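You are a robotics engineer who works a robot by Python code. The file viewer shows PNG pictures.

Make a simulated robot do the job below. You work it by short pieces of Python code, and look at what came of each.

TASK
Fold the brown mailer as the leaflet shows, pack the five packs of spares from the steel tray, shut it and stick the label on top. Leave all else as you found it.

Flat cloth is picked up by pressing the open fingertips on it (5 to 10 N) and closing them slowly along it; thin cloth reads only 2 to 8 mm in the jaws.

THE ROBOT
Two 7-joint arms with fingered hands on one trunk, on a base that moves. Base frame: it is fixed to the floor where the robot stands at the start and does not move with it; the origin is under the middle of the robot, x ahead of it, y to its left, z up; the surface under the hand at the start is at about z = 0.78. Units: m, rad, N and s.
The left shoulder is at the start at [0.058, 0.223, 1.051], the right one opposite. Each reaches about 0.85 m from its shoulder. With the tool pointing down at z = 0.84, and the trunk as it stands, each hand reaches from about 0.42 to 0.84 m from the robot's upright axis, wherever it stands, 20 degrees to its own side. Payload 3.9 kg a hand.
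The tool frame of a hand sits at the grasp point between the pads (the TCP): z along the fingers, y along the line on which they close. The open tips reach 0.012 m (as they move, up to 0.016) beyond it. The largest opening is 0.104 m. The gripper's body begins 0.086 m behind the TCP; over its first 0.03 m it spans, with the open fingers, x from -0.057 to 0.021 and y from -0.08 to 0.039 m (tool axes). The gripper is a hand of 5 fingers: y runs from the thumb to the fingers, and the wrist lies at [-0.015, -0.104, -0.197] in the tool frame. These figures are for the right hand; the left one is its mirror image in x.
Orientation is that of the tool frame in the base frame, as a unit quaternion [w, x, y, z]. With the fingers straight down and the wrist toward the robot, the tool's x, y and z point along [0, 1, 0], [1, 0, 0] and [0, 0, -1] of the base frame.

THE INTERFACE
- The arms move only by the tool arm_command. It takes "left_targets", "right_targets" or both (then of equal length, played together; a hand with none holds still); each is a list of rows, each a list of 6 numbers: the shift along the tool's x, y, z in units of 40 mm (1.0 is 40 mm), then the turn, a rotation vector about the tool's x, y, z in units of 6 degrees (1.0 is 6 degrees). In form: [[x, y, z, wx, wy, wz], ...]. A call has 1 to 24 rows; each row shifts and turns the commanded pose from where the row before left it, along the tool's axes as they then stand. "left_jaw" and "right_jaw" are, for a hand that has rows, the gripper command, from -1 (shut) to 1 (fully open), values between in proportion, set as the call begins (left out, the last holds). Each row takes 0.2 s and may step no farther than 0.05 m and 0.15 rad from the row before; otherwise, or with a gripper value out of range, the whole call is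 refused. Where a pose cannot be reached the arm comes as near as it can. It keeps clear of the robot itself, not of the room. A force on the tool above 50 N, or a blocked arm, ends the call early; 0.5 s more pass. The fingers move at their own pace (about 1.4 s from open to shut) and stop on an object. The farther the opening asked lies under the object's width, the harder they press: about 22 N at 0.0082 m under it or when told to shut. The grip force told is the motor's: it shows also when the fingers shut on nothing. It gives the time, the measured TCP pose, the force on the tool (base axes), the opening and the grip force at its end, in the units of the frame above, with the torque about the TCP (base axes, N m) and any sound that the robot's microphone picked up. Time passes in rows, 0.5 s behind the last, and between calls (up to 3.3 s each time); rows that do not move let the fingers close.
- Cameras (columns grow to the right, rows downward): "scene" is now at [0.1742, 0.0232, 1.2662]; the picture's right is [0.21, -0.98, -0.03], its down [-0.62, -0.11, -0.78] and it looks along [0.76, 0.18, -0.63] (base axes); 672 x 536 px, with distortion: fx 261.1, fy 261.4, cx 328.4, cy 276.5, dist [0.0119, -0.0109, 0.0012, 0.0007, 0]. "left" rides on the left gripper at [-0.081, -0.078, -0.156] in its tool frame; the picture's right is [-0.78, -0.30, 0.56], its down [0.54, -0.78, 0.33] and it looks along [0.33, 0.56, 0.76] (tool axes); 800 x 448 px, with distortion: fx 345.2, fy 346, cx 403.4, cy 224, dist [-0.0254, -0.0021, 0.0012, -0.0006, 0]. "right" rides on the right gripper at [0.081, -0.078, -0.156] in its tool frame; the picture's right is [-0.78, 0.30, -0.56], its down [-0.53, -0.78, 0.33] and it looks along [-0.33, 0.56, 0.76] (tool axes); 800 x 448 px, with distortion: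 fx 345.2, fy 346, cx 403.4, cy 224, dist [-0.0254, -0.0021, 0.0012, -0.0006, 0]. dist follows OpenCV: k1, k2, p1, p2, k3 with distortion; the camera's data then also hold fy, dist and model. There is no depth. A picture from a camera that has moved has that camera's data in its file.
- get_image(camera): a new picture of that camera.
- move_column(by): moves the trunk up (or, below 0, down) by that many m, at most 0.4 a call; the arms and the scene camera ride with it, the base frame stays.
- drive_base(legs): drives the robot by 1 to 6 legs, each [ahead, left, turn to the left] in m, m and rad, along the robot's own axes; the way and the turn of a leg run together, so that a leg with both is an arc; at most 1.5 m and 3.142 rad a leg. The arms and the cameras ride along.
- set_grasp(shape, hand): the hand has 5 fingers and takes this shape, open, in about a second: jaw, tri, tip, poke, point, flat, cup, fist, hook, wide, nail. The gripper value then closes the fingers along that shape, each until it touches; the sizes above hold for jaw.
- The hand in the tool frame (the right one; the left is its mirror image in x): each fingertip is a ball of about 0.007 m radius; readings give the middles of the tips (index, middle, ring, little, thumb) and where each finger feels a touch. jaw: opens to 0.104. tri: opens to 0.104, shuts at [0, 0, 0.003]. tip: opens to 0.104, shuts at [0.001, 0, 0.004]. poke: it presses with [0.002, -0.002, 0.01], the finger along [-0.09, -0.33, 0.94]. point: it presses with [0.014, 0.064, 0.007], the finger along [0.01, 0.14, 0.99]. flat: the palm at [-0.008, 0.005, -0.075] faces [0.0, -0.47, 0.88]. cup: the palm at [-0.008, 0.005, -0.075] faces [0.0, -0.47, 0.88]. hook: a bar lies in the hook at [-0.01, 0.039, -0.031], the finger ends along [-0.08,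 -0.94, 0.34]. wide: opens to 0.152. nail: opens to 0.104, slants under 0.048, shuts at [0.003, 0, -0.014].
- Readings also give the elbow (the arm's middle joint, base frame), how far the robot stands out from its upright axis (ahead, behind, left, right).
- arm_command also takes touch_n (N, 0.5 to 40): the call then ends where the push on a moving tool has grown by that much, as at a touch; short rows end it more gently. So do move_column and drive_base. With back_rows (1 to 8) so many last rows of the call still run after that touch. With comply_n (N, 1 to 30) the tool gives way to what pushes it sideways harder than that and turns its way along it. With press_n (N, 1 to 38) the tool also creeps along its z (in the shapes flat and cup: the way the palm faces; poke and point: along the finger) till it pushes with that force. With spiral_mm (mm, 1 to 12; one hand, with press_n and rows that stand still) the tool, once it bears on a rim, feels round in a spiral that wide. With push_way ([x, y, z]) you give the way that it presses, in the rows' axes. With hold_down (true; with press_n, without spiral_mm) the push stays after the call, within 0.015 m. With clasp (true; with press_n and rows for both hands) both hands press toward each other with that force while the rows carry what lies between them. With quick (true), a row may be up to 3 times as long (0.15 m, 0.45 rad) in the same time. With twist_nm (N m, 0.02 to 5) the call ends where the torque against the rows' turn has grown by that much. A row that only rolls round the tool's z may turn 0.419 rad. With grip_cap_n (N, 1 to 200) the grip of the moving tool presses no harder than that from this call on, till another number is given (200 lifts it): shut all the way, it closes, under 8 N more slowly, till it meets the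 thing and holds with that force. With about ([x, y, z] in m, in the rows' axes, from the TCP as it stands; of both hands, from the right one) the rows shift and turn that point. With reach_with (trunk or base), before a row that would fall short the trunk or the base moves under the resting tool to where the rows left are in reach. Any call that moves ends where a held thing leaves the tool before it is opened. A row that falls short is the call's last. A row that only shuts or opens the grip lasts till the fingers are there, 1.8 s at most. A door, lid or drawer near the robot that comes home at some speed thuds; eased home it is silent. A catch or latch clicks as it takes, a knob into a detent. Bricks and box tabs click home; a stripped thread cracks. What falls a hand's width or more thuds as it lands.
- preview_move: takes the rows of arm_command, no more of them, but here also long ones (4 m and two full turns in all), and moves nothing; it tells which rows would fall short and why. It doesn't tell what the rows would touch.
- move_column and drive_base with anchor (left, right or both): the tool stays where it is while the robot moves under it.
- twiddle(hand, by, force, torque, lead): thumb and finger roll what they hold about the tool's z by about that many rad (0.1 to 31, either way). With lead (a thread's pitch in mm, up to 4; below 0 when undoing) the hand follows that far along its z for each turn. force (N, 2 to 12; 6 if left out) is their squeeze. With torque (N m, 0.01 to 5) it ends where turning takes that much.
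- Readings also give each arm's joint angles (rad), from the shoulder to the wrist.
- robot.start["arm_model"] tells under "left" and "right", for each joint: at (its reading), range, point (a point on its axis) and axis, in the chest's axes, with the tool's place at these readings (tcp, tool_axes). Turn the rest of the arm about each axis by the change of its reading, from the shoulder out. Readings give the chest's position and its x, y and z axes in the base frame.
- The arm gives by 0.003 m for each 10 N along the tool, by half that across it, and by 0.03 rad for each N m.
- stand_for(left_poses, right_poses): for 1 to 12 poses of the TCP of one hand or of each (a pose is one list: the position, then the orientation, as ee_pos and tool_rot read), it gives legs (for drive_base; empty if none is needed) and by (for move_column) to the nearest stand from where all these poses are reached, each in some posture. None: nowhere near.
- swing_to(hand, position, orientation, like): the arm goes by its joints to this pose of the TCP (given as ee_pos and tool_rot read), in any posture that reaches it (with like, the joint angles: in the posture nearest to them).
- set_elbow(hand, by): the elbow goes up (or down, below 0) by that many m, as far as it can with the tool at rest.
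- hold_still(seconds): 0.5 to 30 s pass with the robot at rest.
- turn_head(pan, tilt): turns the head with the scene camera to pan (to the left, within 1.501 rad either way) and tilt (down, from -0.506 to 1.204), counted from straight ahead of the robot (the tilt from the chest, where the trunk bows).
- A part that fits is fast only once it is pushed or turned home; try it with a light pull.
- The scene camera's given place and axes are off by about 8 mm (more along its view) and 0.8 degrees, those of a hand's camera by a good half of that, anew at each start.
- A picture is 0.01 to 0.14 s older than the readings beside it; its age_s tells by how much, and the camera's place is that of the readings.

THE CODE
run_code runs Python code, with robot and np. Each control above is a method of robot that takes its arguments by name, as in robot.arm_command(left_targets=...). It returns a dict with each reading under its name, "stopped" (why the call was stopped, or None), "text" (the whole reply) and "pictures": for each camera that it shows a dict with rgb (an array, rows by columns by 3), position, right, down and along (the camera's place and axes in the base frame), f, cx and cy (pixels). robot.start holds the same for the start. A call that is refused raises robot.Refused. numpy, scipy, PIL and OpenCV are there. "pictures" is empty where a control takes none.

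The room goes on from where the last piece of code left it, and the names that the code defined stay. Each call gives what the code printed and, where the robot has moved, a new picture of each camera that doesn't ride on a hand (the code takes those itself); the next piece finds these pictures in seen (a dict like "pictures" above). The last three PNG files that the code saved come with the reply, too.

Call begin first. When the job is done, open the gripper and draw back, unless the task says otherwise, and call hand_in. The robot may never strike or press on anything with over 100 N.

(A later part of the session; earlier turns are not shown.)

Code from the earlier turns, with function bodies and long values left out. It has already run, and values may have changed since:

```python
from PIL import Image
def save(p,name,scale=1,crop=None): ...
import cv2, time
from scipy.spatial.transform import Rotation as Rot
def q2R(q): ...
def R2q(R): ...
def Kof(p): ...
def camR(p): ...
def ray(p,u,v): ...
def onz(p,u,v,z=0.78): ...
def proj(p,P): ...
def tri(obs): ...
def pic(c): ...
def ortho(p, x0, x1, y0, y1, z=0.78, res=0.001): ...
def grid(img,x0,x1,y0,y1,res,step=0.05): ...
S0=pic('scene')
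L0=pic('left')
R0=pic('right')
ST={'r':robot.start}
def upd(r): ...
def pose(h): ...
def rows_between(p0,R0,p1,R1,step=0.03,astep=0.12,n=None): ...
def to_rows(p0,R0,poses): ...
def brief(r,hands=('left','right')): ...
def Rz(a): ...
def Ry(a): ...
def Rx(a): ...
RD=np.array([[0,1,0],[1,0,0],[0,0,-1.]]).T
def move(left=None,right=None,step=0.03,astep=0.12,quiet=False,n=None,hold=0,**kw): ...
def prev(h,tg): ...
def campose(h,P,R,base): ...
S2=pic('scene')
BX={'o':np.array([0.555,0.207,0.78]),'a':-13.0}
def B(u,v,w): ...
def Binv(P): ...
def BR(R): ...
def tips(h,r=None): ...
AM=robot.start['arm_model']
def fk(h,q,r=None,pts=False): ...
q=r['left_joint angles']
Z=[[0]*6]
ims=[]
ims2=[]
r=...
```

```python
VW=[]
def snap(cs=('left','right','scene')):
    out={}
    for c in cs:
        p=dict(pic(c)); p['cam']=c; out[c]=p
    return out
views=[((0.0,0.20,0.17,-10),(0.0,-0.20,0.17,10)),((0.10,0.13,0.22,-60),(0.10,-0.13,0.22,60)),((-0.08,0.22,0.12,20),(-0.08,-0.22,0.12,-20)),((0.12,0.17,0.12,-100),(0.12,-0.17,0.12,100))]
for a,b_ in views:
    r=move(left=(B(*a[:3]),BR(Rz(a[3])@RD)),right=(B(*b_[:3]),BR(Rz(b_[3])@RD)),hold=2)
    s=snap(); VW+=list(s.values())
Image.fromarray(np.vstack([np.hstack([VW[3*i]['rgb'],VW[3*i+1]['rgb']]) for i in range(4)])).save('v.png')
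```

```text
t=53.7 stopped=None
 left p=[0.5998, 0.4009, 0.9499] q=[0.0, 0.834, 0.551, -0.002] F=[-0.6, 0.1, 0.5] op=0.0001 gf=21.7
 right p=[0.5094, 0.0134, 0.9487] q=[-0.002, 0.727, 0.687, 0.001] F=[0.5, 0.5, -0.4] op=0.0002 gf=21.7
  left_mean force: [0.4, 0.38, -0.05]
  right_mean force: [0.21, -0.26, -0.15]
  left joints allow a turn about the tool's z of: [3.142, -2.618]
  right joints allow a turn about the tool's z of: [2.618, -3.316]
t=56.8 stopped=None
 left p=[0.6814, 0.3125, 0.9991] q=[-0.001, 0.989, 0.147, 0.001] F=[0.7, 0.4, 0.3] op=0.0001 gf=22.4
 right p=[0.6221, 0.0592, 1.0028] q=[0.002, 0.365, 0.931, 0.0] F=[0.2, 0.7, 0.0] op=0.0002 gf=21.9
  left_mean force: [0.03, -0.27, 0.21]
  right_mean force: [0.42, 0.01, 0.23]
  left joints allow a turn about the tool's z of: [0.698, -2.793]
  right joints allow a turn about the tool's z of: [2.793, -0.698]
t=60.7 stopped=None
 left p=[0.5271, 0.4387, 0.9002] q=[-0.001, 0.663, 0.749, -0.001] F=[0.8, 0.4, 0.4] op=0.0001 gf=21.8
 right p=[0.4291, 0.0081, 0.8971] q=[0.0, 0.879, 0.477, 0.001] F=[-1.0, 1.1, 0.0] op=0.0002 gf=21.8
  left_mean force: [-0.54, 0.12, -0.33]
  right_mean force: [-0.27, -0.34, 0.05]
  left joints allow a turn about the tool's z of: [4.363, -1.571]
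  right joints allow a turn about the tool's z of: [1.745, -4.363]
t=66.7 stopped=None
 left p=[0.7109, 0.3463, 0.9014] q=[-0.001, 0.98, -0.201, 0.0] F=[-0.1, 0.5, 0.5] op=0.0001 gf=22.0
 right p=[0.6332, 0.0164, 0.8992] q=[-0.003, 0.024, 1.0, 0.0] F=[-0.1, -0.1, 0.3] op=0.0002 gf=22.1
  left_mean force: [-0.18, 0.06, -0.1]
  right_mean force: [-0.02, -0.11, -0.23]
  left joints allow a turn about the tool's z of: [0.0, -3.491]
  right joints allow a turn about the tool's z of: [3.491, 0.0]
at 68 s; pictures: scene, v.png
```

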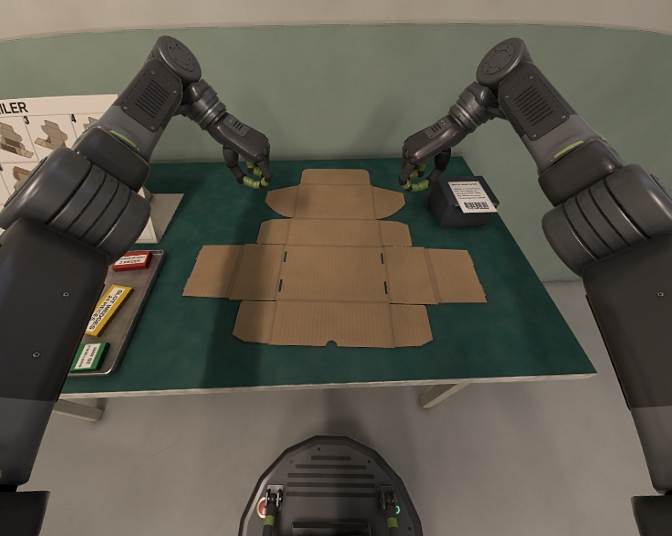

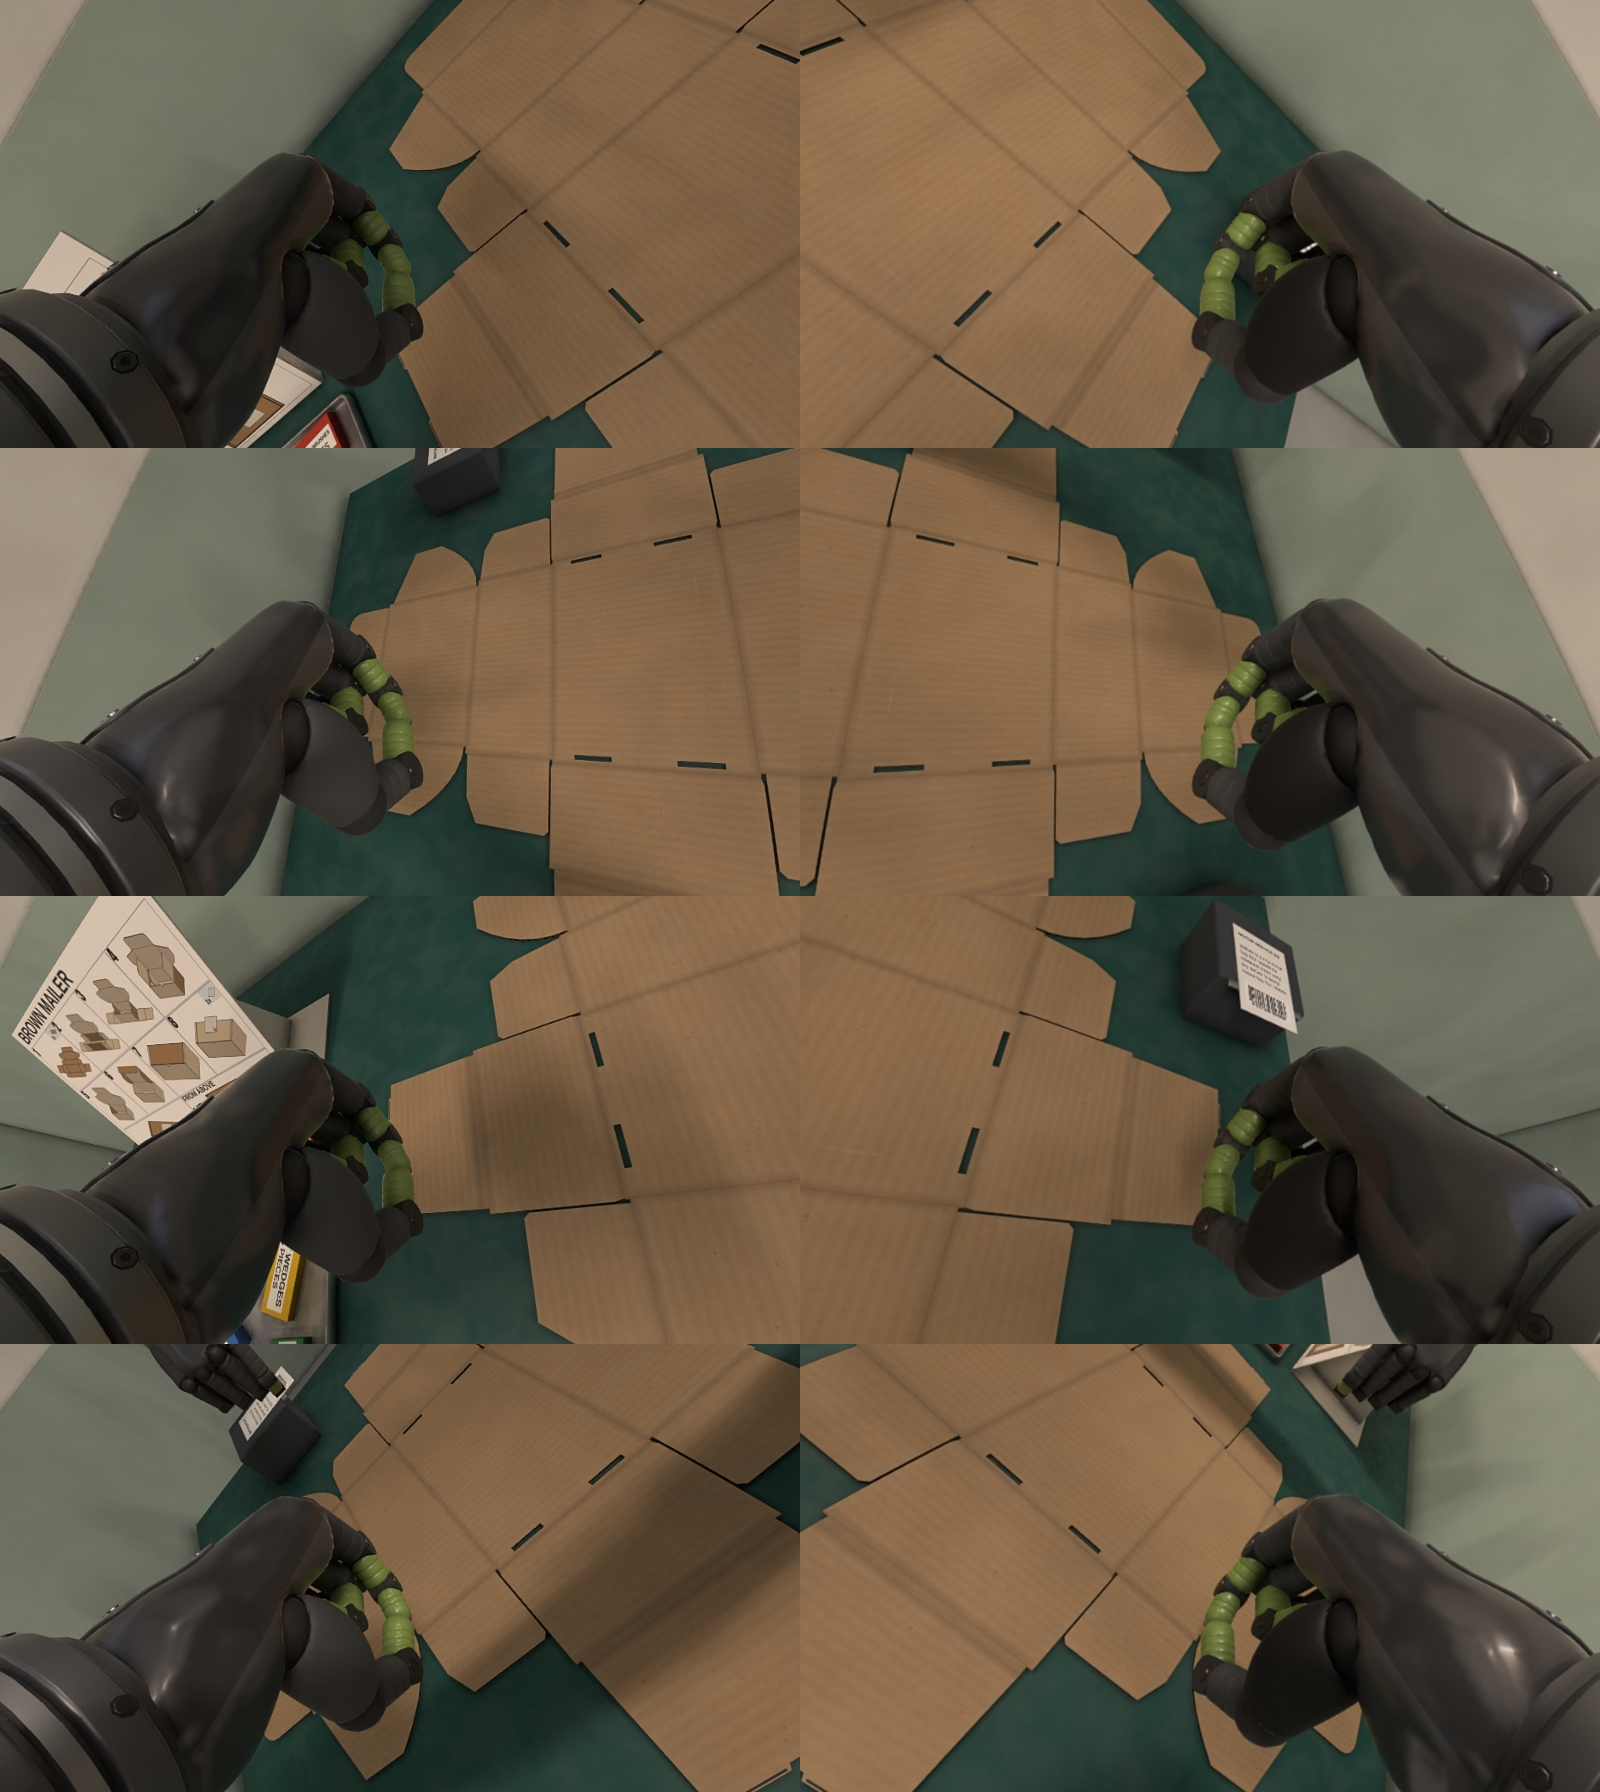

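```python
def orthoB(p,u0,u1,v0,v1,w=0.003,res=0.0005):
    us=u1-res*np.arange(int(round((u1-u0)/res))+1); vs=v1-res*np.arange(int(round((v1-v0)/res))+1)
    U,V=np.meshgrid(us,vs,indexing='ij')
    P=BX['o']+np.stack([U.ravel(),V.ravel(),np.full(U.size,w)],1)@Rz(BX['a']).T
    uv,ok=projf(p,P)
    uv[~ok]=-10
    return cv2.remap(p['rgb'],uv[:,0].reshape(U.shape).astype('f4'),uv[:,1].reshape(U.shape).astype('f4'),cv2.INTER_CUBIC)
def projf(p,P):
    Pc=(np.atleast_2d(P)-p['position'])@camR(p)
    xn=Pc[:,0]/Pc[:,2]; yn=Pc[:,1]/Pc[:,2]
    k1,k2,p1,p2,k3=p['dist']; r2=xn**2+yn**2
    rad=1+k1*r2+k2*r2**2
    xd=xn*rad+2*p1*xn*yn+p2*(r2+2*xn**2); yd=yn*rad+p1*(r2+2*yn**2)+2*p2*xn*yn
    return np.stack([p['f']*xd+p['cx'],p['fy']*yd+p['cy']],1),(Pc[:,2]>0.01)&(r2<3.2)
bb=(-0.22,0.45,-0.35,0.35)
Image.fromarray(grid(orthoB(S2,*bb),*bb,0.0005)).save('o1.png')
Image.fromarray(grid(orthoB(VW[3],*bb),*bb,0.0005)).save('o2.png')
```

```text
at 68 s; pictures: o1.png, o2.png
```

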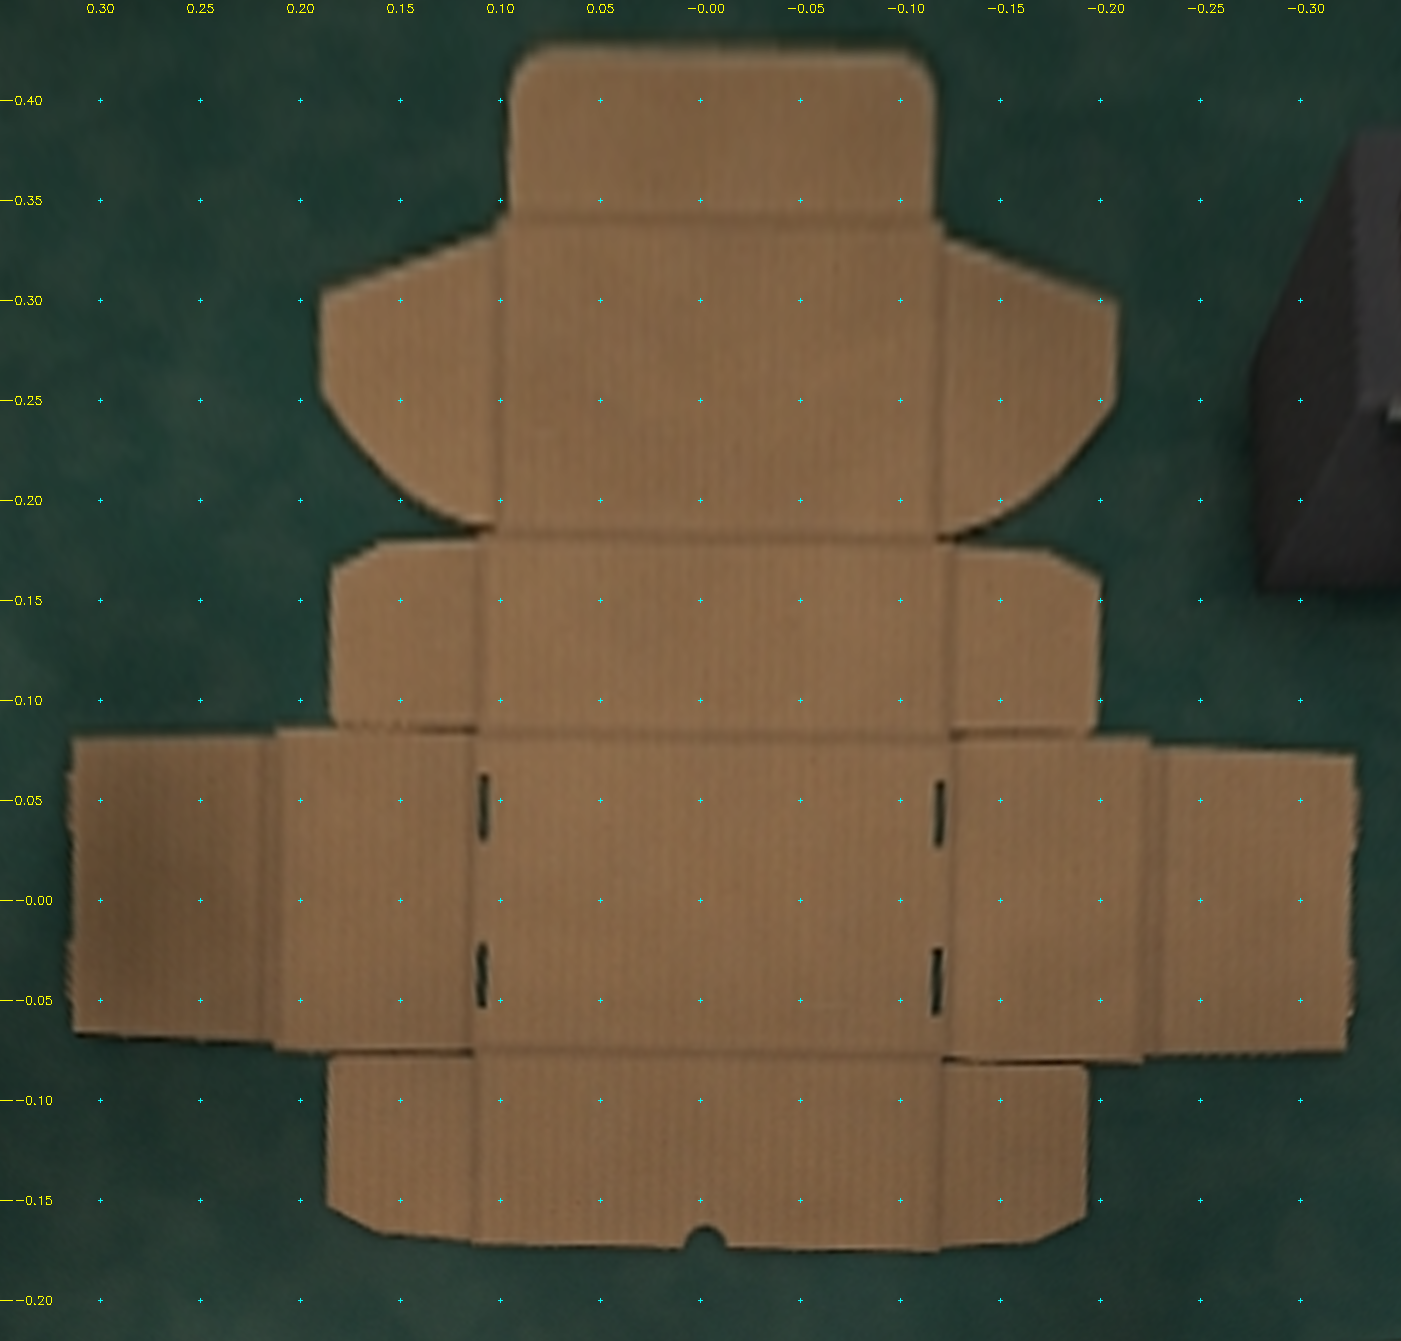

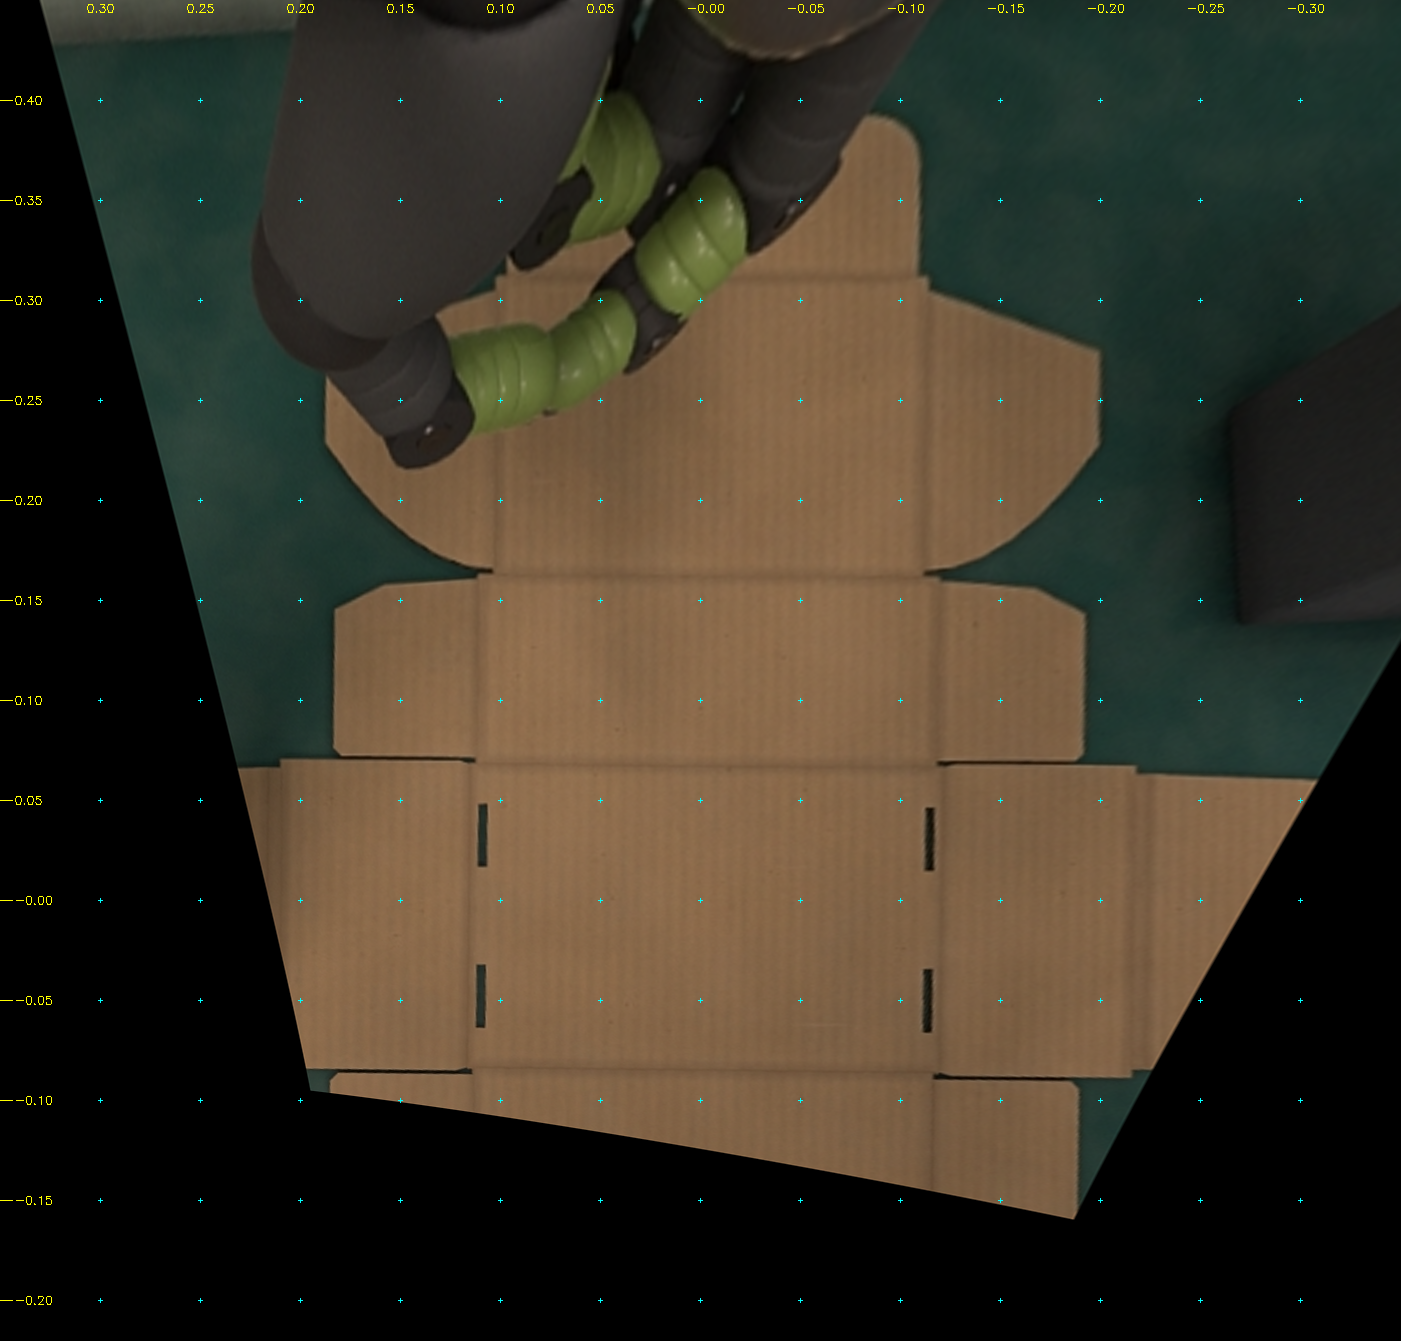

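```python
from scipy.optimize import least_squares
feat={'sLB':(483,807),'sLF':(482,975),'sRB':(940,813),'sRF':(937,981),'notch':(705,1235),
'fL':(335,1210),'fR':(1080,1220),'iLF':(75,1032),'iLB':(74,740),'iRF':(1346,1048),'iRB':(1355,757),
'bL':(338,565),'bR':(1095,575),'dL':(322,297),'dR':(1118,302),'dL2':(322,392),'dR2':(1116,398),'tL':(520,60),'tR':(925,65),
'nL':(485,528),'nR':(945,538),'eLB':(332,730),'eRB':(1097,735),'eLF':(328,1055),'eRF':(1088,1062)}
def card(im):
    im=im.astype('f4'); return np.clip((im[...,0]-im[...,1])/(im[...,0]+im[...,1]+10)*5+0.6,0,1.3)
S2['cam']='scene'
ALL=[S2]+[v for v in VW if v['cam']!='scene']
for p,c in((S0,'scene'),(L0,'left'),(R0,'right')): p['cam']=c
ref=card(orthoB(S2,*bb)); OBS=[]
ALL+=[L0,R0]
for i,p in enumerate(ALL):
    oi=orthoB(p,*bb); o=card(oi); got=[]
    for k,(c,rw) in feat.items():
        h=34;s=75
        T=ref[rw-h:rw+h+1,c-h:c+h+1]
        r0,c0=max(0,rw-h-s),max(0,c-h-40)
        W=o[r0:rw+h+s+1,c0:c+h+41]
        m=cv2.matchTemplate(W,T,cv2.TM_CCOEFF_NORMED); _,mx,_,loc=cv2.minMaxLoc(m)
        cc,rr=c0+loc[0]+h,r0+loc[1]+h
        if mx>0.85 and (oi[rr-h:rr+h,cc-h:cc+h].sum(2)==0).mean()<0.005:
            uv=projf(p,B(0.45-rr*0.0005,0.35-cc*0.0005,0.003))[0][0]; OBS.append((i,k,uv)); got.append(k)
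    print(i,p['cam'],got)
keys=list(feat); cams=['left','right','scene']
def corr(p,d):
    q=dict(p); C=camR(p); q['position']=p['position']+C@d[:3]; C=C@Rot.from_rotvec(d[3:]).as_matrix()
    q['right'],q['down'],q['along']=C[:,0],C[:,1],C[:,2]; return q
def res(x):
    D=x[:18].reshape(3,6); X=x[18:].reshape(-1,3); ps=[corr(p,D[cams.index(p['cam'])]) for p in ALL]
    out=[projf(ps[i],X[keys.index(k)])[0][0]-uv for i,k,uv in OBS]
    pr=(D/np.array([[.004]*3+[.006]*3,[.004]*3+[.006]*3,[.008]*3+[.012]*3])).ravel()
    return np.concatenate([np.ravel(out),pr*0.7,(X[:,2]-0.783)/0.01])
x0=np.concatenate([np.zeros(18)]+[B(0.45-rw*0.0005,0.35-c*0.0005,0.003) for c,rw in feat.values()])
sol=least_squares(res,x0,loss='soft_l1',f_scale=1.0,x_scale=0.01)
print(sol.x[:18].reshape(3,6).round(4))
e=sol.fun[:2*len(OBS)].reshape(-1,2); print(np.median(np.linalg.norm(e,axis=1)),[(OBS[j][:2],e[j].round(1)) for j in range(len(OBS)) if np.linalg.norm(e[j])>2.5])
for k,X in zip(keys,sol.x[18:].reshape(-1,3)): print(k,Binv(X).round(4),sum(o[1]==k for o in OBS))
```

```text
0 scene ['sLB', 'sLF', 'sRB', 'sRF', 'notch', 'fL', 'fR', 'iLF', 'iLB', 'iRF', 'iRB', 'bL', 'bR', 'dL', 'dR', 'dL2', 'dR2', 'tL', 'tR', 'nL', 'nR', 'eLB', 'eRB', 'eLF', 'eRF']
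1 left ['iLB', 'bL', 'dL', 'dL2', 'tL', 'eLB', 'eLF']
2 right ['bR', 'dR', 'dR2', 'tR', 'eRB', 'eRF']
3 left ['bL', 'bR', 'dR', 'dL2', 'dR2', 'tR', 'eLB', 'eRB', 'eRF']
4 right ['sLF', 'sRF', 'bL', 'bR', 'dL', 'dR', 'dL2', 'dR2', 'tL', 'eLB', 'eRB', 'eLF']
5 left ['iLB', 'bL', 'dL2', 'eLB', 'eLF']
6 right ['iRB', 'bR', 'dR2', 'eRB', 'eRF']
7 left ['iRB', 'bL', 'bR', 'dL2', 'tL', 'eLB', 'eRB', 'eLF']
8 right ['iLB', 'bL', 'bR', 'tR', 'eLB', 'eRB', 'eRF']
9 left ['sLF', 'notch', 'fL', 'iLF', 'iLB', 'bL', 'dL', 'dL2', 'nL', 'eLB', 'eLF']
10 right ['fR', 'iRF', 'iRB', 'bR', 'dR', 'dR2', 'tR', 'eRB', 'eRF']
[[-0.0031  0.0006 -0.0034 -0.0107  0.0029 -0.0014]
 [-0.002   0.0008  0.0067 -0.0015 -0.0037 -0.0024]
 [-0.0052 -0.0016  0.0055 -0.0164 -0.0042 -0.0081]]
0.45831481540776464 [((0, 'iLF'), array([1.7, 8.9])), ((0, 'bR'), array([ 0.1, -4.5])), ((1, 'iLB'), array([10.7, 41.2])), ((2, 'bR'), array([13.2, -8.7])), ((3, 'bR'), array([-18.4,   7.4])), ((4, 'bR'), array([-0.3,  8.1])), ((4, 'dR'), array([  2.3, -26.6])), ((4, 'dR2'), array([ -4.9, -15.5])), ((6, 'bR'), array([  7.1, -12.2])), ((7, 'bR'), array([10.3,  0.5])), ((8, 'bR'), array([-13.5, -26.6])), ((10, 'dR2'), array([  0.3, -14.6]))]
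sLB [0.0336 0.1141 0.003 ] 1
sLF [-0.0452  0.1155  0.0009] 3
sRB [ 0.033  -0.1095  0.003 ] 1
sRF [-0.047  -0.1087  0.0017] 2
notch [-0.1732  0.0036  0.0031] 2
fL [-0.1631  0.1865  0.0036] 2
fR [-0.165  -0.1807  0.0045] 2
iLF [-0.0957  0.3058 -0.0019] 2
iLB [0.064  0.3155 0.0032] 5
iRF [-0.0791 -0.3104  0.0034] 2
iRB [ 0.0592 -0.3107  0.0054] 4
bL [0.1469 0.1851 0.0048] 8
bR [ 0.1781 -0.1912 -0.0081] 8
dL [0.2726 0.1925 0.0056] 4
dR [ 0.2727 -0.1921  0.0047] 5
dL2 [0.2309 0.1935 0.0037] 7
dR2 [ 2.347e-01 -1.945e-01 -1.000e-04] 6
tL [0.3855 0.0981 0.0054] 4
tR [ 0.3832 -0.0967  0.005 ] 5
nL [0.1663 0.1117 0.0041] 2
nR [ 0.1651 -0.1102  0.003 ] 1
eLB [0.0683 0.1876 0.0046] 8
eRB [ 0.0689 -0.1847  0.005 ] 8
eLF [-0.0866  0.1896  0.004 ] 6
eRF [-0.0866 -0.1835  0.0047] 6
at 68 s; pictures: none, as the robot has not moved
```

```python
DC=dict(zip(cams,sol.x[:18].reshape(3,6)))
featB={k:Binv(onz(corr(S2,DC['scene']),*projf(S2,B(0.45-rw*0.0005,0.35-c*0.0005,0.003))[0][0],0.784)) for k,(c,rw) in feat.items()}
ref=card(orthoB(corr(S2,DC['scene']),*bb,w=0.004)); OBS=[]
for i,p in enumerate(ALL):
    pc=corr(p,DC[p['cam']]); oi=orthoB(pc,*bb,w=0.004); o=cv2.GaussianBlur(card(oi),(0,0),2); got=[]
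    for k,X in featB.items():
        rw,c=int(round((0.45-X[0])/0.0005)),int(round((0.35-X[1])/0.0005))
        h=42 if k[0]=='s' else 30;s=14
        T=ref[rw-h:rw+h+1,c-h:c+h+1]; r0,c0=rw-h-s,c-h-s
        W=o[r0:rw+h+s+1,c0:c+h+s+1]
        m=cv2.matchTemplate(W,T,cv2.TM_CCOEFF_NORMED); _,mx,_,loc=cv2.minMaxLoc(m)
        cc,rr=c0+loc[0]+h,r0+loc[1]+h
        if mx>(0.6 if k[0]=='s' else 0.85) and 0<min(loc) and max(loc)<2*s and (oi[rr-h:rr+h,cc-h:cc+h].sum(2)==0).mean()<0.005:
            uv=projf(pc,B(0.45-rr*0.0005,0.35-cc*0.0005,0.004))[0][0]; OBS.append((i,k,uv)); got.append(k)
    print(i,p['cam'],got)
x0=np.concatenate([sol.x[:18]]+[B(*X) for X in featB.values()])
sol=least_squares(res,x0,loss='cauchy',f_scale=1.0,x_scale=0.01)
print(sol.x[:18].reshape(3,6).round(4))
e=sol.fun[:2*len(OBS)].reshape(-1,2); print(np.median(np.linalg.norm(e,axis=1)),[(OBS[j][:2],e[j].round(1)) for j in range(len(OBS)) if np.linalg.norm(e[j])>2.5])
FX=dict(zip(keys,sol.x[18:].reshape(-1,3)))
for k,X in FX.items(): print(k,Binv(X).round(4),sum(o[1]==k for o in OBS))
DC=dict(zip(cams,sol.x[:18].reshape(3,6)))
def pic(c):
    p=dict(robot.get_image(camera=c)['pictures'][c]); p['cam']=c; return corr(p,DC[c])
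c=np.mean([FX[k] for k in('sLB','sLF','sRB','sRF')],0)
d=sum(FX[a]-FX[b_] for a,b_ in(('iLB','iRB'),('eLB','eRB'),('eLF','eRF'),('sLB','sRB'),('sLF','sRF')))
BX={'o':np.array([c[0],c[1],0.78]),'a':np.degrees(np.arctan2(-d[0],d[1]))}; print(BX)
ims=[orthoB(corr(p,DC[p['cam']]),*bb,w=0.004).astype('f4') for p in ALL[1:]]
ims=np.array(ims); valid=ims.sum(3)>0; best=np.argmax((ims[...,0]-ims[...,2])*valid,0)
med=np.nanmedian(np.where(valid[...,None],ims,np.nan),0); med=np.nan_to_num(med).astype('u1')
Image.fromarray(grid(med,*bb,0.0005)).save('o1.png')
```

```text
0 scene ['sLB', 'sLF', 'sRB', 'sRF', 'notch', 'fL', 'fR', 'iLF', 'iLB', 'iRF', 'iRB', 'bL', 'bR', 'dL', 'dR', 'dL2', 'dR2', 'tL', 'tR', 'nL', 'nR', 'eLB', 'eRB', 'eLF', 'eRF']
1 left ['sLB', 'sLF', 'bL', 'dL', 'dL2', 'tL', 'eLB', 'eLF']
2 right ['sRB', 'sRF', 'bR', 'dR', 'dR2', 'tR', 'eRB', 'eRF']
3 left ['sLB', 'sLF', 'sRB', 'sRF', 'bL', 'bR', 'dR', 'dL2', 'dR2', 'tR', 'eLB', 'eRB', 'eRF']
4 right ['sLB', 'sLF', 'sRB', 'sRF', 'bL', 'bR', 'dL', 'dL2', 'dR2', 'tL', 'eLB', 'eRB', 'eLF']
5 left ['sLB', 'sLF', 'iLB', 'bL', 'dL2', 'eLB', 'eLF']
6 right ['sRB', 'sRF', 'iRB', 'bR', 'dR2', 'eRB', 'eRF']
7 left ['sLB', 'sLF', 'iRB', 'bL', 'bR', 'dL2', 'tL', 'eLB', 'eRB', 'eLF']
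8 right ['sRB', 'sRF', 'iLB', 'bL', 'bR', 'tR', 'eLB', 'eRB', 'eRF']
9 left ['sLB', 'sLF', 'sRF', 'notch', 'fL', 'iLF', 'iLB', 'bL', 'dL', 'dL2', 'nL', 'eLB', 'eLF']
10 right ['sRB', 'sRF', 'fR', 'iRF', 'iRB', 'bR', 'dR', 'dR2', 'tR', 'eRB', 'eRF']
[[-0.0019 -0.     -0.0027 -0.0128  0.0017  0.0005]
 [-0.0026  0.0017  0.0072 -0.0009 -0.0044 -0.0033]
 [-0.0029 -0.004   0.0049 -0.0217 -0.008  -0.0063]]
0.316280036827007 []
sLB [0.0344 0.1146 0.0019] 7
sLF [-0.0466  0.1139  0.0013] 7
sRB [ 0.0338 -0.1104  0.0023] 7
sRF [-0.0476 -0.1095  0.0022] 8
notch [-0.1735  0.0033  0.0028] 2
fL [-0.1631  0.1865  0.0034] 2
fR [-0.1656 -0.1813  0.0044] 2
iLF [-0.0795  0.3142  0.0046] 2
iLB [0.0619 0.3134 0.0038] 4
iRF [-0.0801 -0.3101  0.0032] 2
iRB [ 0.0595 -0.3108  0.0035] 4
bL [0.147  0.1854 0.0035] 8
bR [ 0.1448 -0.1826  0.0034] 8
dL [0.2725 0.1926 0.0041] 4
dR [ 0.273  -0.1914  0.0039] 4
dL2 [0.2302 0.1934 0.0027] 7
dR2 [ 0.2305 -0.1919  0.0019] 6
tL [0.3842 0.0979 0.0039] 4
tR [ 0.3836 -0.0966  0.0035] 5
nL [0.1653 0.1106 0.0033] 2
nR [ 0.1628 -0.1099  0.003 ] 1
eLB [0.0684 0.1875 0.0033] 8
eRB [ 0.0689 -0.1852  0.0029] 8
eLF [-0.087   0.1893  0.0029] 6
eRF [-0.087  -0.1835  0.0025] 6
{'o': array([0.54912662, 0.21055703, 0.78      ]), 'a': np.float64(-13.113655810999596)}
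code18:31: RuntimeWarning: All-NaN slice encountered
  med=np.nanmedian(np.where(valid[...,None],ims,np.nan),0); med=np.nan_to_num(med).astype('u1')
at 68 s; pictures: o1.png
```

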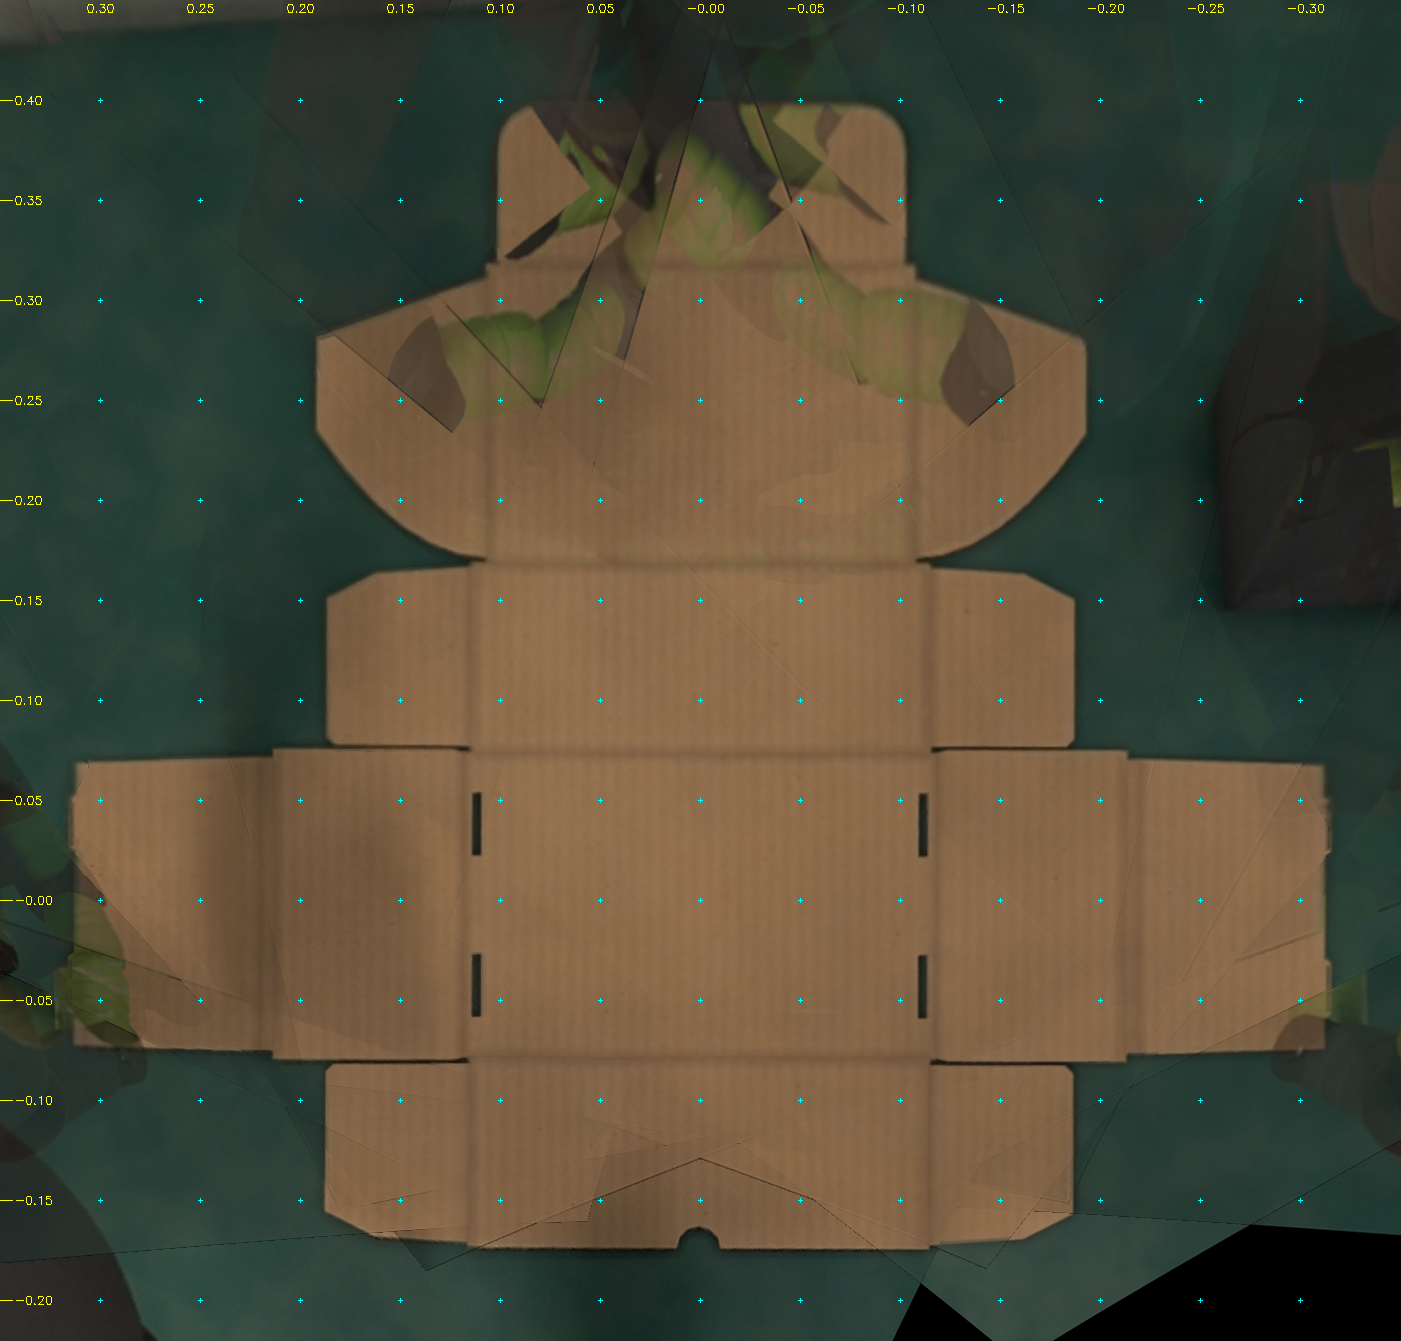

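```python
BX['o']=B(-0.0025,0.0003,0); BX0=dict(BX)
def brief(r,hands=('left','right')):
    s='t=%.1f stopped=%s'%(r['time'],r['stopped'])
    for h in hands:
        T=tips(h,r); Ri=Rz(-BX['a'])
        s+='\n %s tcp=%s idx=%s thb=%s F=%s op=%.4f gf=%.1f'%(h,Binv(r[h+'_ee_pos']).round(4),Binv(T[0]).round(4),Binv(T[4]).round(4),(Ri@np.array(r.get(h+'_mean force',r[h+'_contact_force']))).round(1),r[h+'_opening'],r[h+'_finger_force'])
    std=set(robot.start.keys())
    for k in r:
        if k not in std and k not in('text','pictures') and 'allow a turn' not in k and 'mean force' not in k: s+='\n  %s: %s'%(k,r[k])
    print(s)
r=move(left=(B(0.02,0.12,0.12),BR(Rz(-70)@RD)),right=(B(-0.05,-0.2,0.12),BR(Rz(40)@RD)))
r=move(right=(B(-0.17,-0.08,0.08),BR(Rz(0)@RD)),right_jaw=-0.3)
r=upd(robot.set_grasp(shape='poke',hand='left'))
r=move(left=(B(0.02,0.06,0.03),BR(Rz(-70)@RD)))
print(r['left_joint angles'],r['right_joint angles'])
r=move(left=(B(0.02,0.06,0.0),None),step=0.003,touch_n=2.5)
print(r['text'])
```

```text
t=72.5 stopped=None
 left tcp=[0.0182 0.1193 0.118 ] idx=[0.0158 0.1147 0.1313] thb=[0.0142 0.1238 0.1348] F=[-0.1 -0.3  0.7] op=0.0001 gf=22.3
 right tcp=[-0.0517 -0.2005  0.1214] idx=[-0.0528 -0.1948  0.1362] thb=[-0.0582 -0.2032  0.1365] F=[ 0.3 -0.  -0.2] op=0.0002 gf=21.7
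t=75.0 stopped=None
 right tcp=[-0.1456 -0.0979  0.0861] idx=[-0.121  -0.093   0.0999] thb=[-0.1717 -0.0985  0.1014] F=[ 0.3 -0.4 -0.9] op=0.0362 gf=0.1
  right hand out of reach, approached as far as the arm can: row 6 (row 6: joint 4 at its end (1 is at the shoulder); short by 0.029 m and 0.122 rad)
t=77.9 stopped=None
 left tcp=[0.0244 0.0599 0.0299] idx=[0.0231 0.0583 0.0269] thb=[0.0177 0.0608 0.0708] F=[ 0.5  0.6 -0.4] op=0.0001 gf=0.0
[1.354, 0.567, -1.138, 1.573, 1.466, -1.169, -0.358] [1.541, 0.7, -1.318, 2.513, 0.923, -1.796, 1.548]
t=80.1 stopped=stopped in row 8 (left hand): the force on the tool changed by as much as was asked; the commanded pose now lies on the row's line, as far along as the tool got
 left tcp=[0.0197 0.0609 0.014 ] idx=[0.0185 0.0592 0.011 ] thb=[0.0131 0.0618 0.0549] F=[-0.1 -0.6  1.2] op=0.0001 gf=0.0
  left_touch: [[-0.0055, 0.0025, 0.0105], None, None, None, None]
  stopped in row 8 (left hand): the force on the tool changed by as much as was asked; the commanded pose now lies on the row's line, as far along as the tool got
time: 80.1
left_ee_pos: [0.5798, 0.2662, 0.794]
left_tool_rot: [0.001, 0.998, 0.058, -0.004]
left_contact_force: [-0.2, -0.6, 1.2]
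left_wrist_torque: [-0.02, -0.02, 0.0]
left_opening: 0.0001
left_finger_force: 0.0
left_shape: poke
left_fingertips: [[-0.0017, 0.0011, 0.003], [0.0088, -0.0024, -0.0467], [0.0259, -0.0063, -0.055], [0.0372, -0.0082, -0.0624], [-0.0063, -0.0031, -0.0409]]
left_touch: [[-0.0055, 0.0025, 0.0105], -, -, -, -]
left_joint angles: [1.321, 0.574, -1.145, 1.587, 1.443, -1.143, -0.36]
left_elbow: [0.4342, 0.6335, 0.9437]
right_ee_pos: [0.3814, 0.1478, 0.8654]
right_tool_rot: [-0.002, 0.746, 0.666, 0.0]
right_contact_force: [0.1, -1.3, -0.8]
right_wrist_torque: [-0.01, 0.02, 0.0]
right_opening: 0.0362
right_finger_force: 0.1
right_shape: nail
right_fingertips: [[0.002, 0.025, -0.0139], [-0.0084, -0.0044, -0.047], [-0.0248, -0.0066, -0.055], [-0.0354, -0.0088, -0.0617], [0.0024, -0.026, -0.0152]]
right_joint angles: [1.541, 0.7, -1.318, 2.512, 0.923, -1.794, 1.548]
right_elbow: [0.2567, -0.1535, 1.004]
left joints allow a turn about the tool's z of: [2.443, -3.316]
trunk travel left (down, up): [-0.176, 0.216]
robot x, y, heading: [0.0352, 0.3249, -0.216]
stands out: [0.609, 0.423, 0.463, 0.489]
chest position: [0.0567, 0.3195, 1.0573]
chest axes: [[0.9631, -0.2109, -0.1673], [0.214, 0.9768, 0.0001], [0.1634, -0.0359, 0.9859]]
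head pan, tilt: [0.002, 0.752]
stopped in row 8 (left hand): the force on the tool changed by as much as was asked; the commanded pose now lies on the row's line, as far along as the tool got
at 80 s; pictures: scene
```

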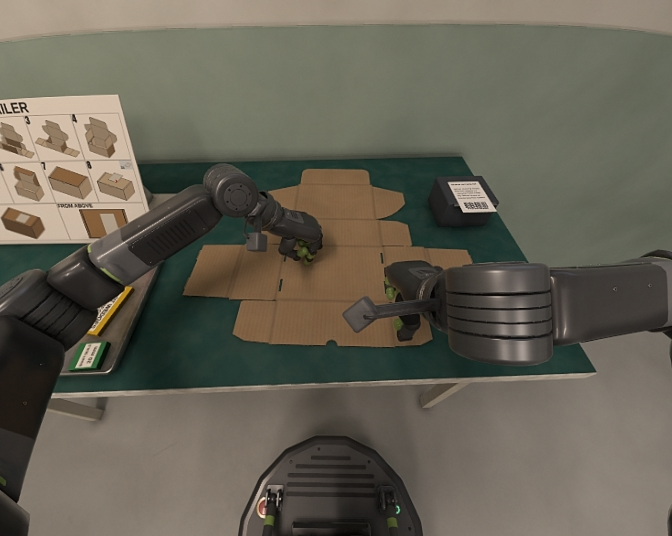

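```python
r=move(left=(B(0.02,0.06,0.04),None))
r=upd(robot.move_column(by=0.12)); brief(r); print(r['chest position'],r['chest axes'],r['trunk travel left (down, up)'])
r=upd(robot.turn_head(pan=0.0,tilt=0.95))
prev('right',[(B(-0.16,-0.05,0.1),BR(Rz(15)@RD)),(B(-0.17,-0.05,0.005),BR(Rz(15)@RD)),(B(-0.12,-0.05,0.07),BR(Rz(15)@RD)),(B(-0.02,-0.05,0.07),BR(Rz(15)@RD))])
```

```text
t=81.5 stopped=None
 left tcp=[0.0201 0.0607 0.0387] idx=[0.0168 0.0594 0.036 ] thb=[0.0134 0.0617 0.0796] F=[ 0.6  0.4 -0.2] op=0.0001 gf=0.1
t=83.5 stopped=None
 left tcp=[0.0205 0.0594 0.1582] idx=[0.0172 0.0581 0.1555] thb=[0.0139 0.0603 0.1992] F=[ 0.  -0.1 -0.3] op=0.0001 gf=0.0
 right tcp=[-0.1461 -0.1008  0.2052] idx=[-0.1214 -0.0959  0.219 ] thb=[-0.1721 -0.1016  0.2206] F=[0.3 0.3 0.4] op=0.0362 gf=0.0
[0.0204, 0.3285, 1.1818] [[0.9762, -0.2138, -0.0363], [0.2139, 0.9768, 0.0001], [0.0354, -0.0079, 0.9993]] [-0.296, 0.096]
every row is in reach
right fingertips at the last pose, as now bent (base frame): [[0.54, 0.17, 0.866], [0.511, 0.158, 0.898], [0.509, 0.142, 0.906], [0.507, 0.131, 0.913], [0.489, 0.168, 0.866]]
at 85 s; pictures: scene
```

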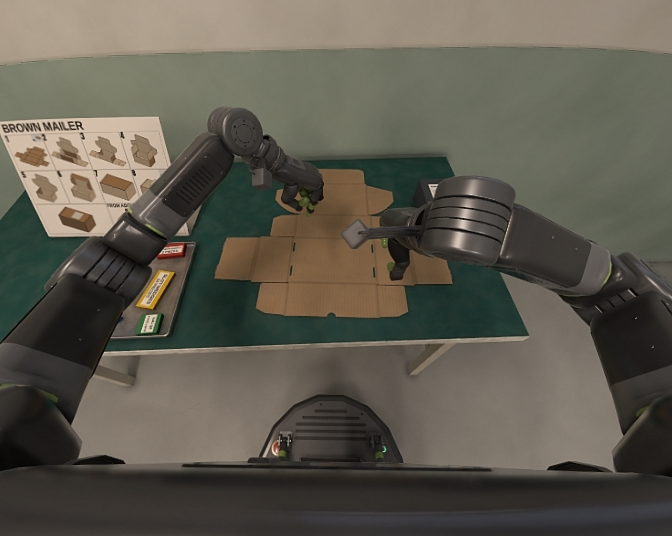

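```python
Rr=BR(Rz(10)@RD); Pr=B(-0.10,-0.03,0.16)
Rl=BR(Rz(-105)@Ry(-40)@RD); Pl=B(0.03,0.07,0.13)
L1c=pic('left')
c=campose('left',Pl,Rl,L1c); print(Binv(c['position']),proj(c,[Pr+Rr@np.array([0,0.03,-0.014]),Pr+Rr@np.array([0,-0.03,-0.014])]))
prev('left',(Pl,Rl))
Rl=BR(Rz(-120)@Ry(-40)@RD); Pl=B(0.0,0.09,0.17)
c=campose('left',Pl,Rl,L1c); print(Binv(c['position']),proj(c,[Pr+Rr@np.array([0,0.03,-0.014]),Pr+Rr@np.array([0,-0.03,-0.014])]))
prev('left',(Pl,Rl))
Rl=BR(Rz(-70)@Ry(-45)@RD); Pl=B(0.04,0.02,0.15)
c=campose('left',Pl,Rl,L1c); print(Binv(c['position']),proj(c,[Pr+Rr@np.array([0,0.03,-0.014]),Pr+Rr@np.array([0,-0.03,-0.014])]))
prev('left',(Pl,Rl))
```

```text
[-0.00719062  0.24548668  0.19997073] [[462.89028907 116.62954732]
 [519.51862852  69.61372618]]
every row is in reach
left fingertips at the last pose, as now bent (base frame): [[0.589, 0.272, 0.908], [0.616, 0.297, 0.944], [0.634, 0.297, 0.948], [0.647, 0.296, 0.953], [0.601, 0.301, 0.94]]
[0.00949592 0.26913276 0.23997073] [[424.51158346 200.13258407]
 [465.6209538  160.49739951]]
left hand would fall short: row 1 (row 1: joint 6 at its end (1 is at the shoulder); short by 0.002 m and 0.052 rad; the last pose is in reach with the trunk moved by -0.15 m; with reach_with the robot looks for a place from which the rows are in reach)
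left fingertips at the last pose, as now bent (base frame): [[0.565, 0.3, 0.948], [0.597, 0.317, 0.984], [0.614, 0.312, 0.988], [0.626, 0.307, 0.993], [0.583, 0.324, 0.98]]
[-0.09299747  0.14757748  0.20576988] [[584.69819391 112.71679933]
 [741.5792688   12.72776602]]
every row is in reach
left fingertips at the last pose, as now bent (base frame): [[0.588, 0.219, 0.928], [0.596, 0.258, 0.961], [0.611, 0.268, 0.964], [0.622, 0.275, 0.969], [0.581, 0.252, 0.957]]
at 85 s; pictures: scene
```

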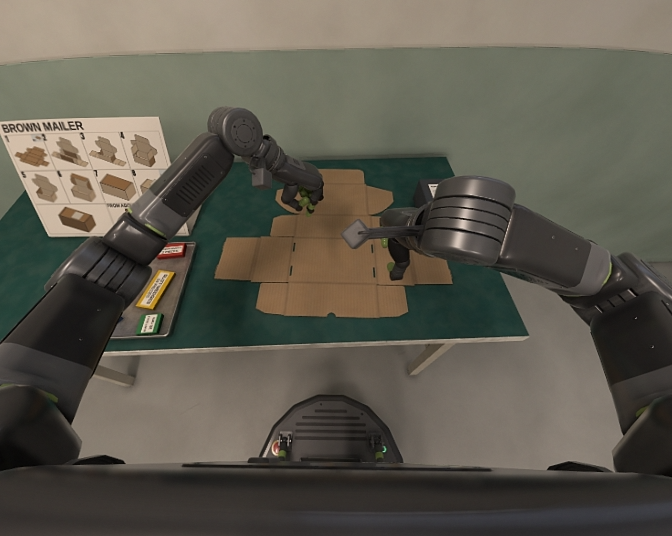

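```python
Rr=BR(Rz(10)@RD); Pr=B(-0.10,0.0,0.15)
r=move(left=(B(0.05,0.03,0.16),BR(Rz(-70)@Ry(-45)@RD)))
r=move(right=(Pr,Rr))
ims=[]
for j in(1,0.3,0.15,0.0,-0.3,-0.7):
    r=upd(robot.arm_command(right_targets=Z*3,right_jaw=j))
    p=pic('left'); uv=proj(p,Pr+Rr@np.array([0,0,-0.02]))[0].astype(int)
    print(j,r['right_opening'],r['right_fingertips'][0],r['right_fingertips'][4],uv)
    ims.append(p['rgb'][0:230,500:800])
Image.fromarray(np.vstack([np.hstack(ims[:3]),np.hstack(ims[3:])])).resize((1980,1012),Image.LANCZOS).save('r.png')
```

```text
t=86.4 stopped=None
 left tcp=[0.0513 0.0308 0.1582] idx=[0.0487 0.0278 0.1564] thb=[0.0347 0.0581 0.1848] F=[ 0.9 -0.6  0.3] op=0.0001 gf=0.0
t=87.9 stopped=None
 right tcp=[-0.0983 -0.002   0.1512] idx=[-0.0741  0.0043  0.1652] thb=[-0.1244 -0.004   0.1663] F=[-0.5 -0.2 -0.4] op=0.0362 gf=0.1
1 0.1031 [-0.0004, 0.0578, 0.0035] [0.0005, -0.0605, 0.0015] [707  86]
0.3 0.0685 [-0.0002, 0.0409, 0.0005] [0.0011, -0.0426, -0.0003] [707  86]
0.15 0.0595 [-0.0001, 0.036, -0.0052] [-0.0006, -0.0386, -0.0062] [707  86]
0.0 0.0523 [0.0014, 0.0326, -0.0113] [-0.0004, -0.0324, -0.0122] [707  86]
-0.3 0.0367 [0.0026, 0.0249, -0.0142] [0.0013, -0.0257, -0.0151] [707  86]
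-0.7 0.0155 [0.0038, 0.0146, -0.0125] [0.0031, -0.0165, -0.0146] [707  86]
at 97 s; pictures: scene, r.png
```

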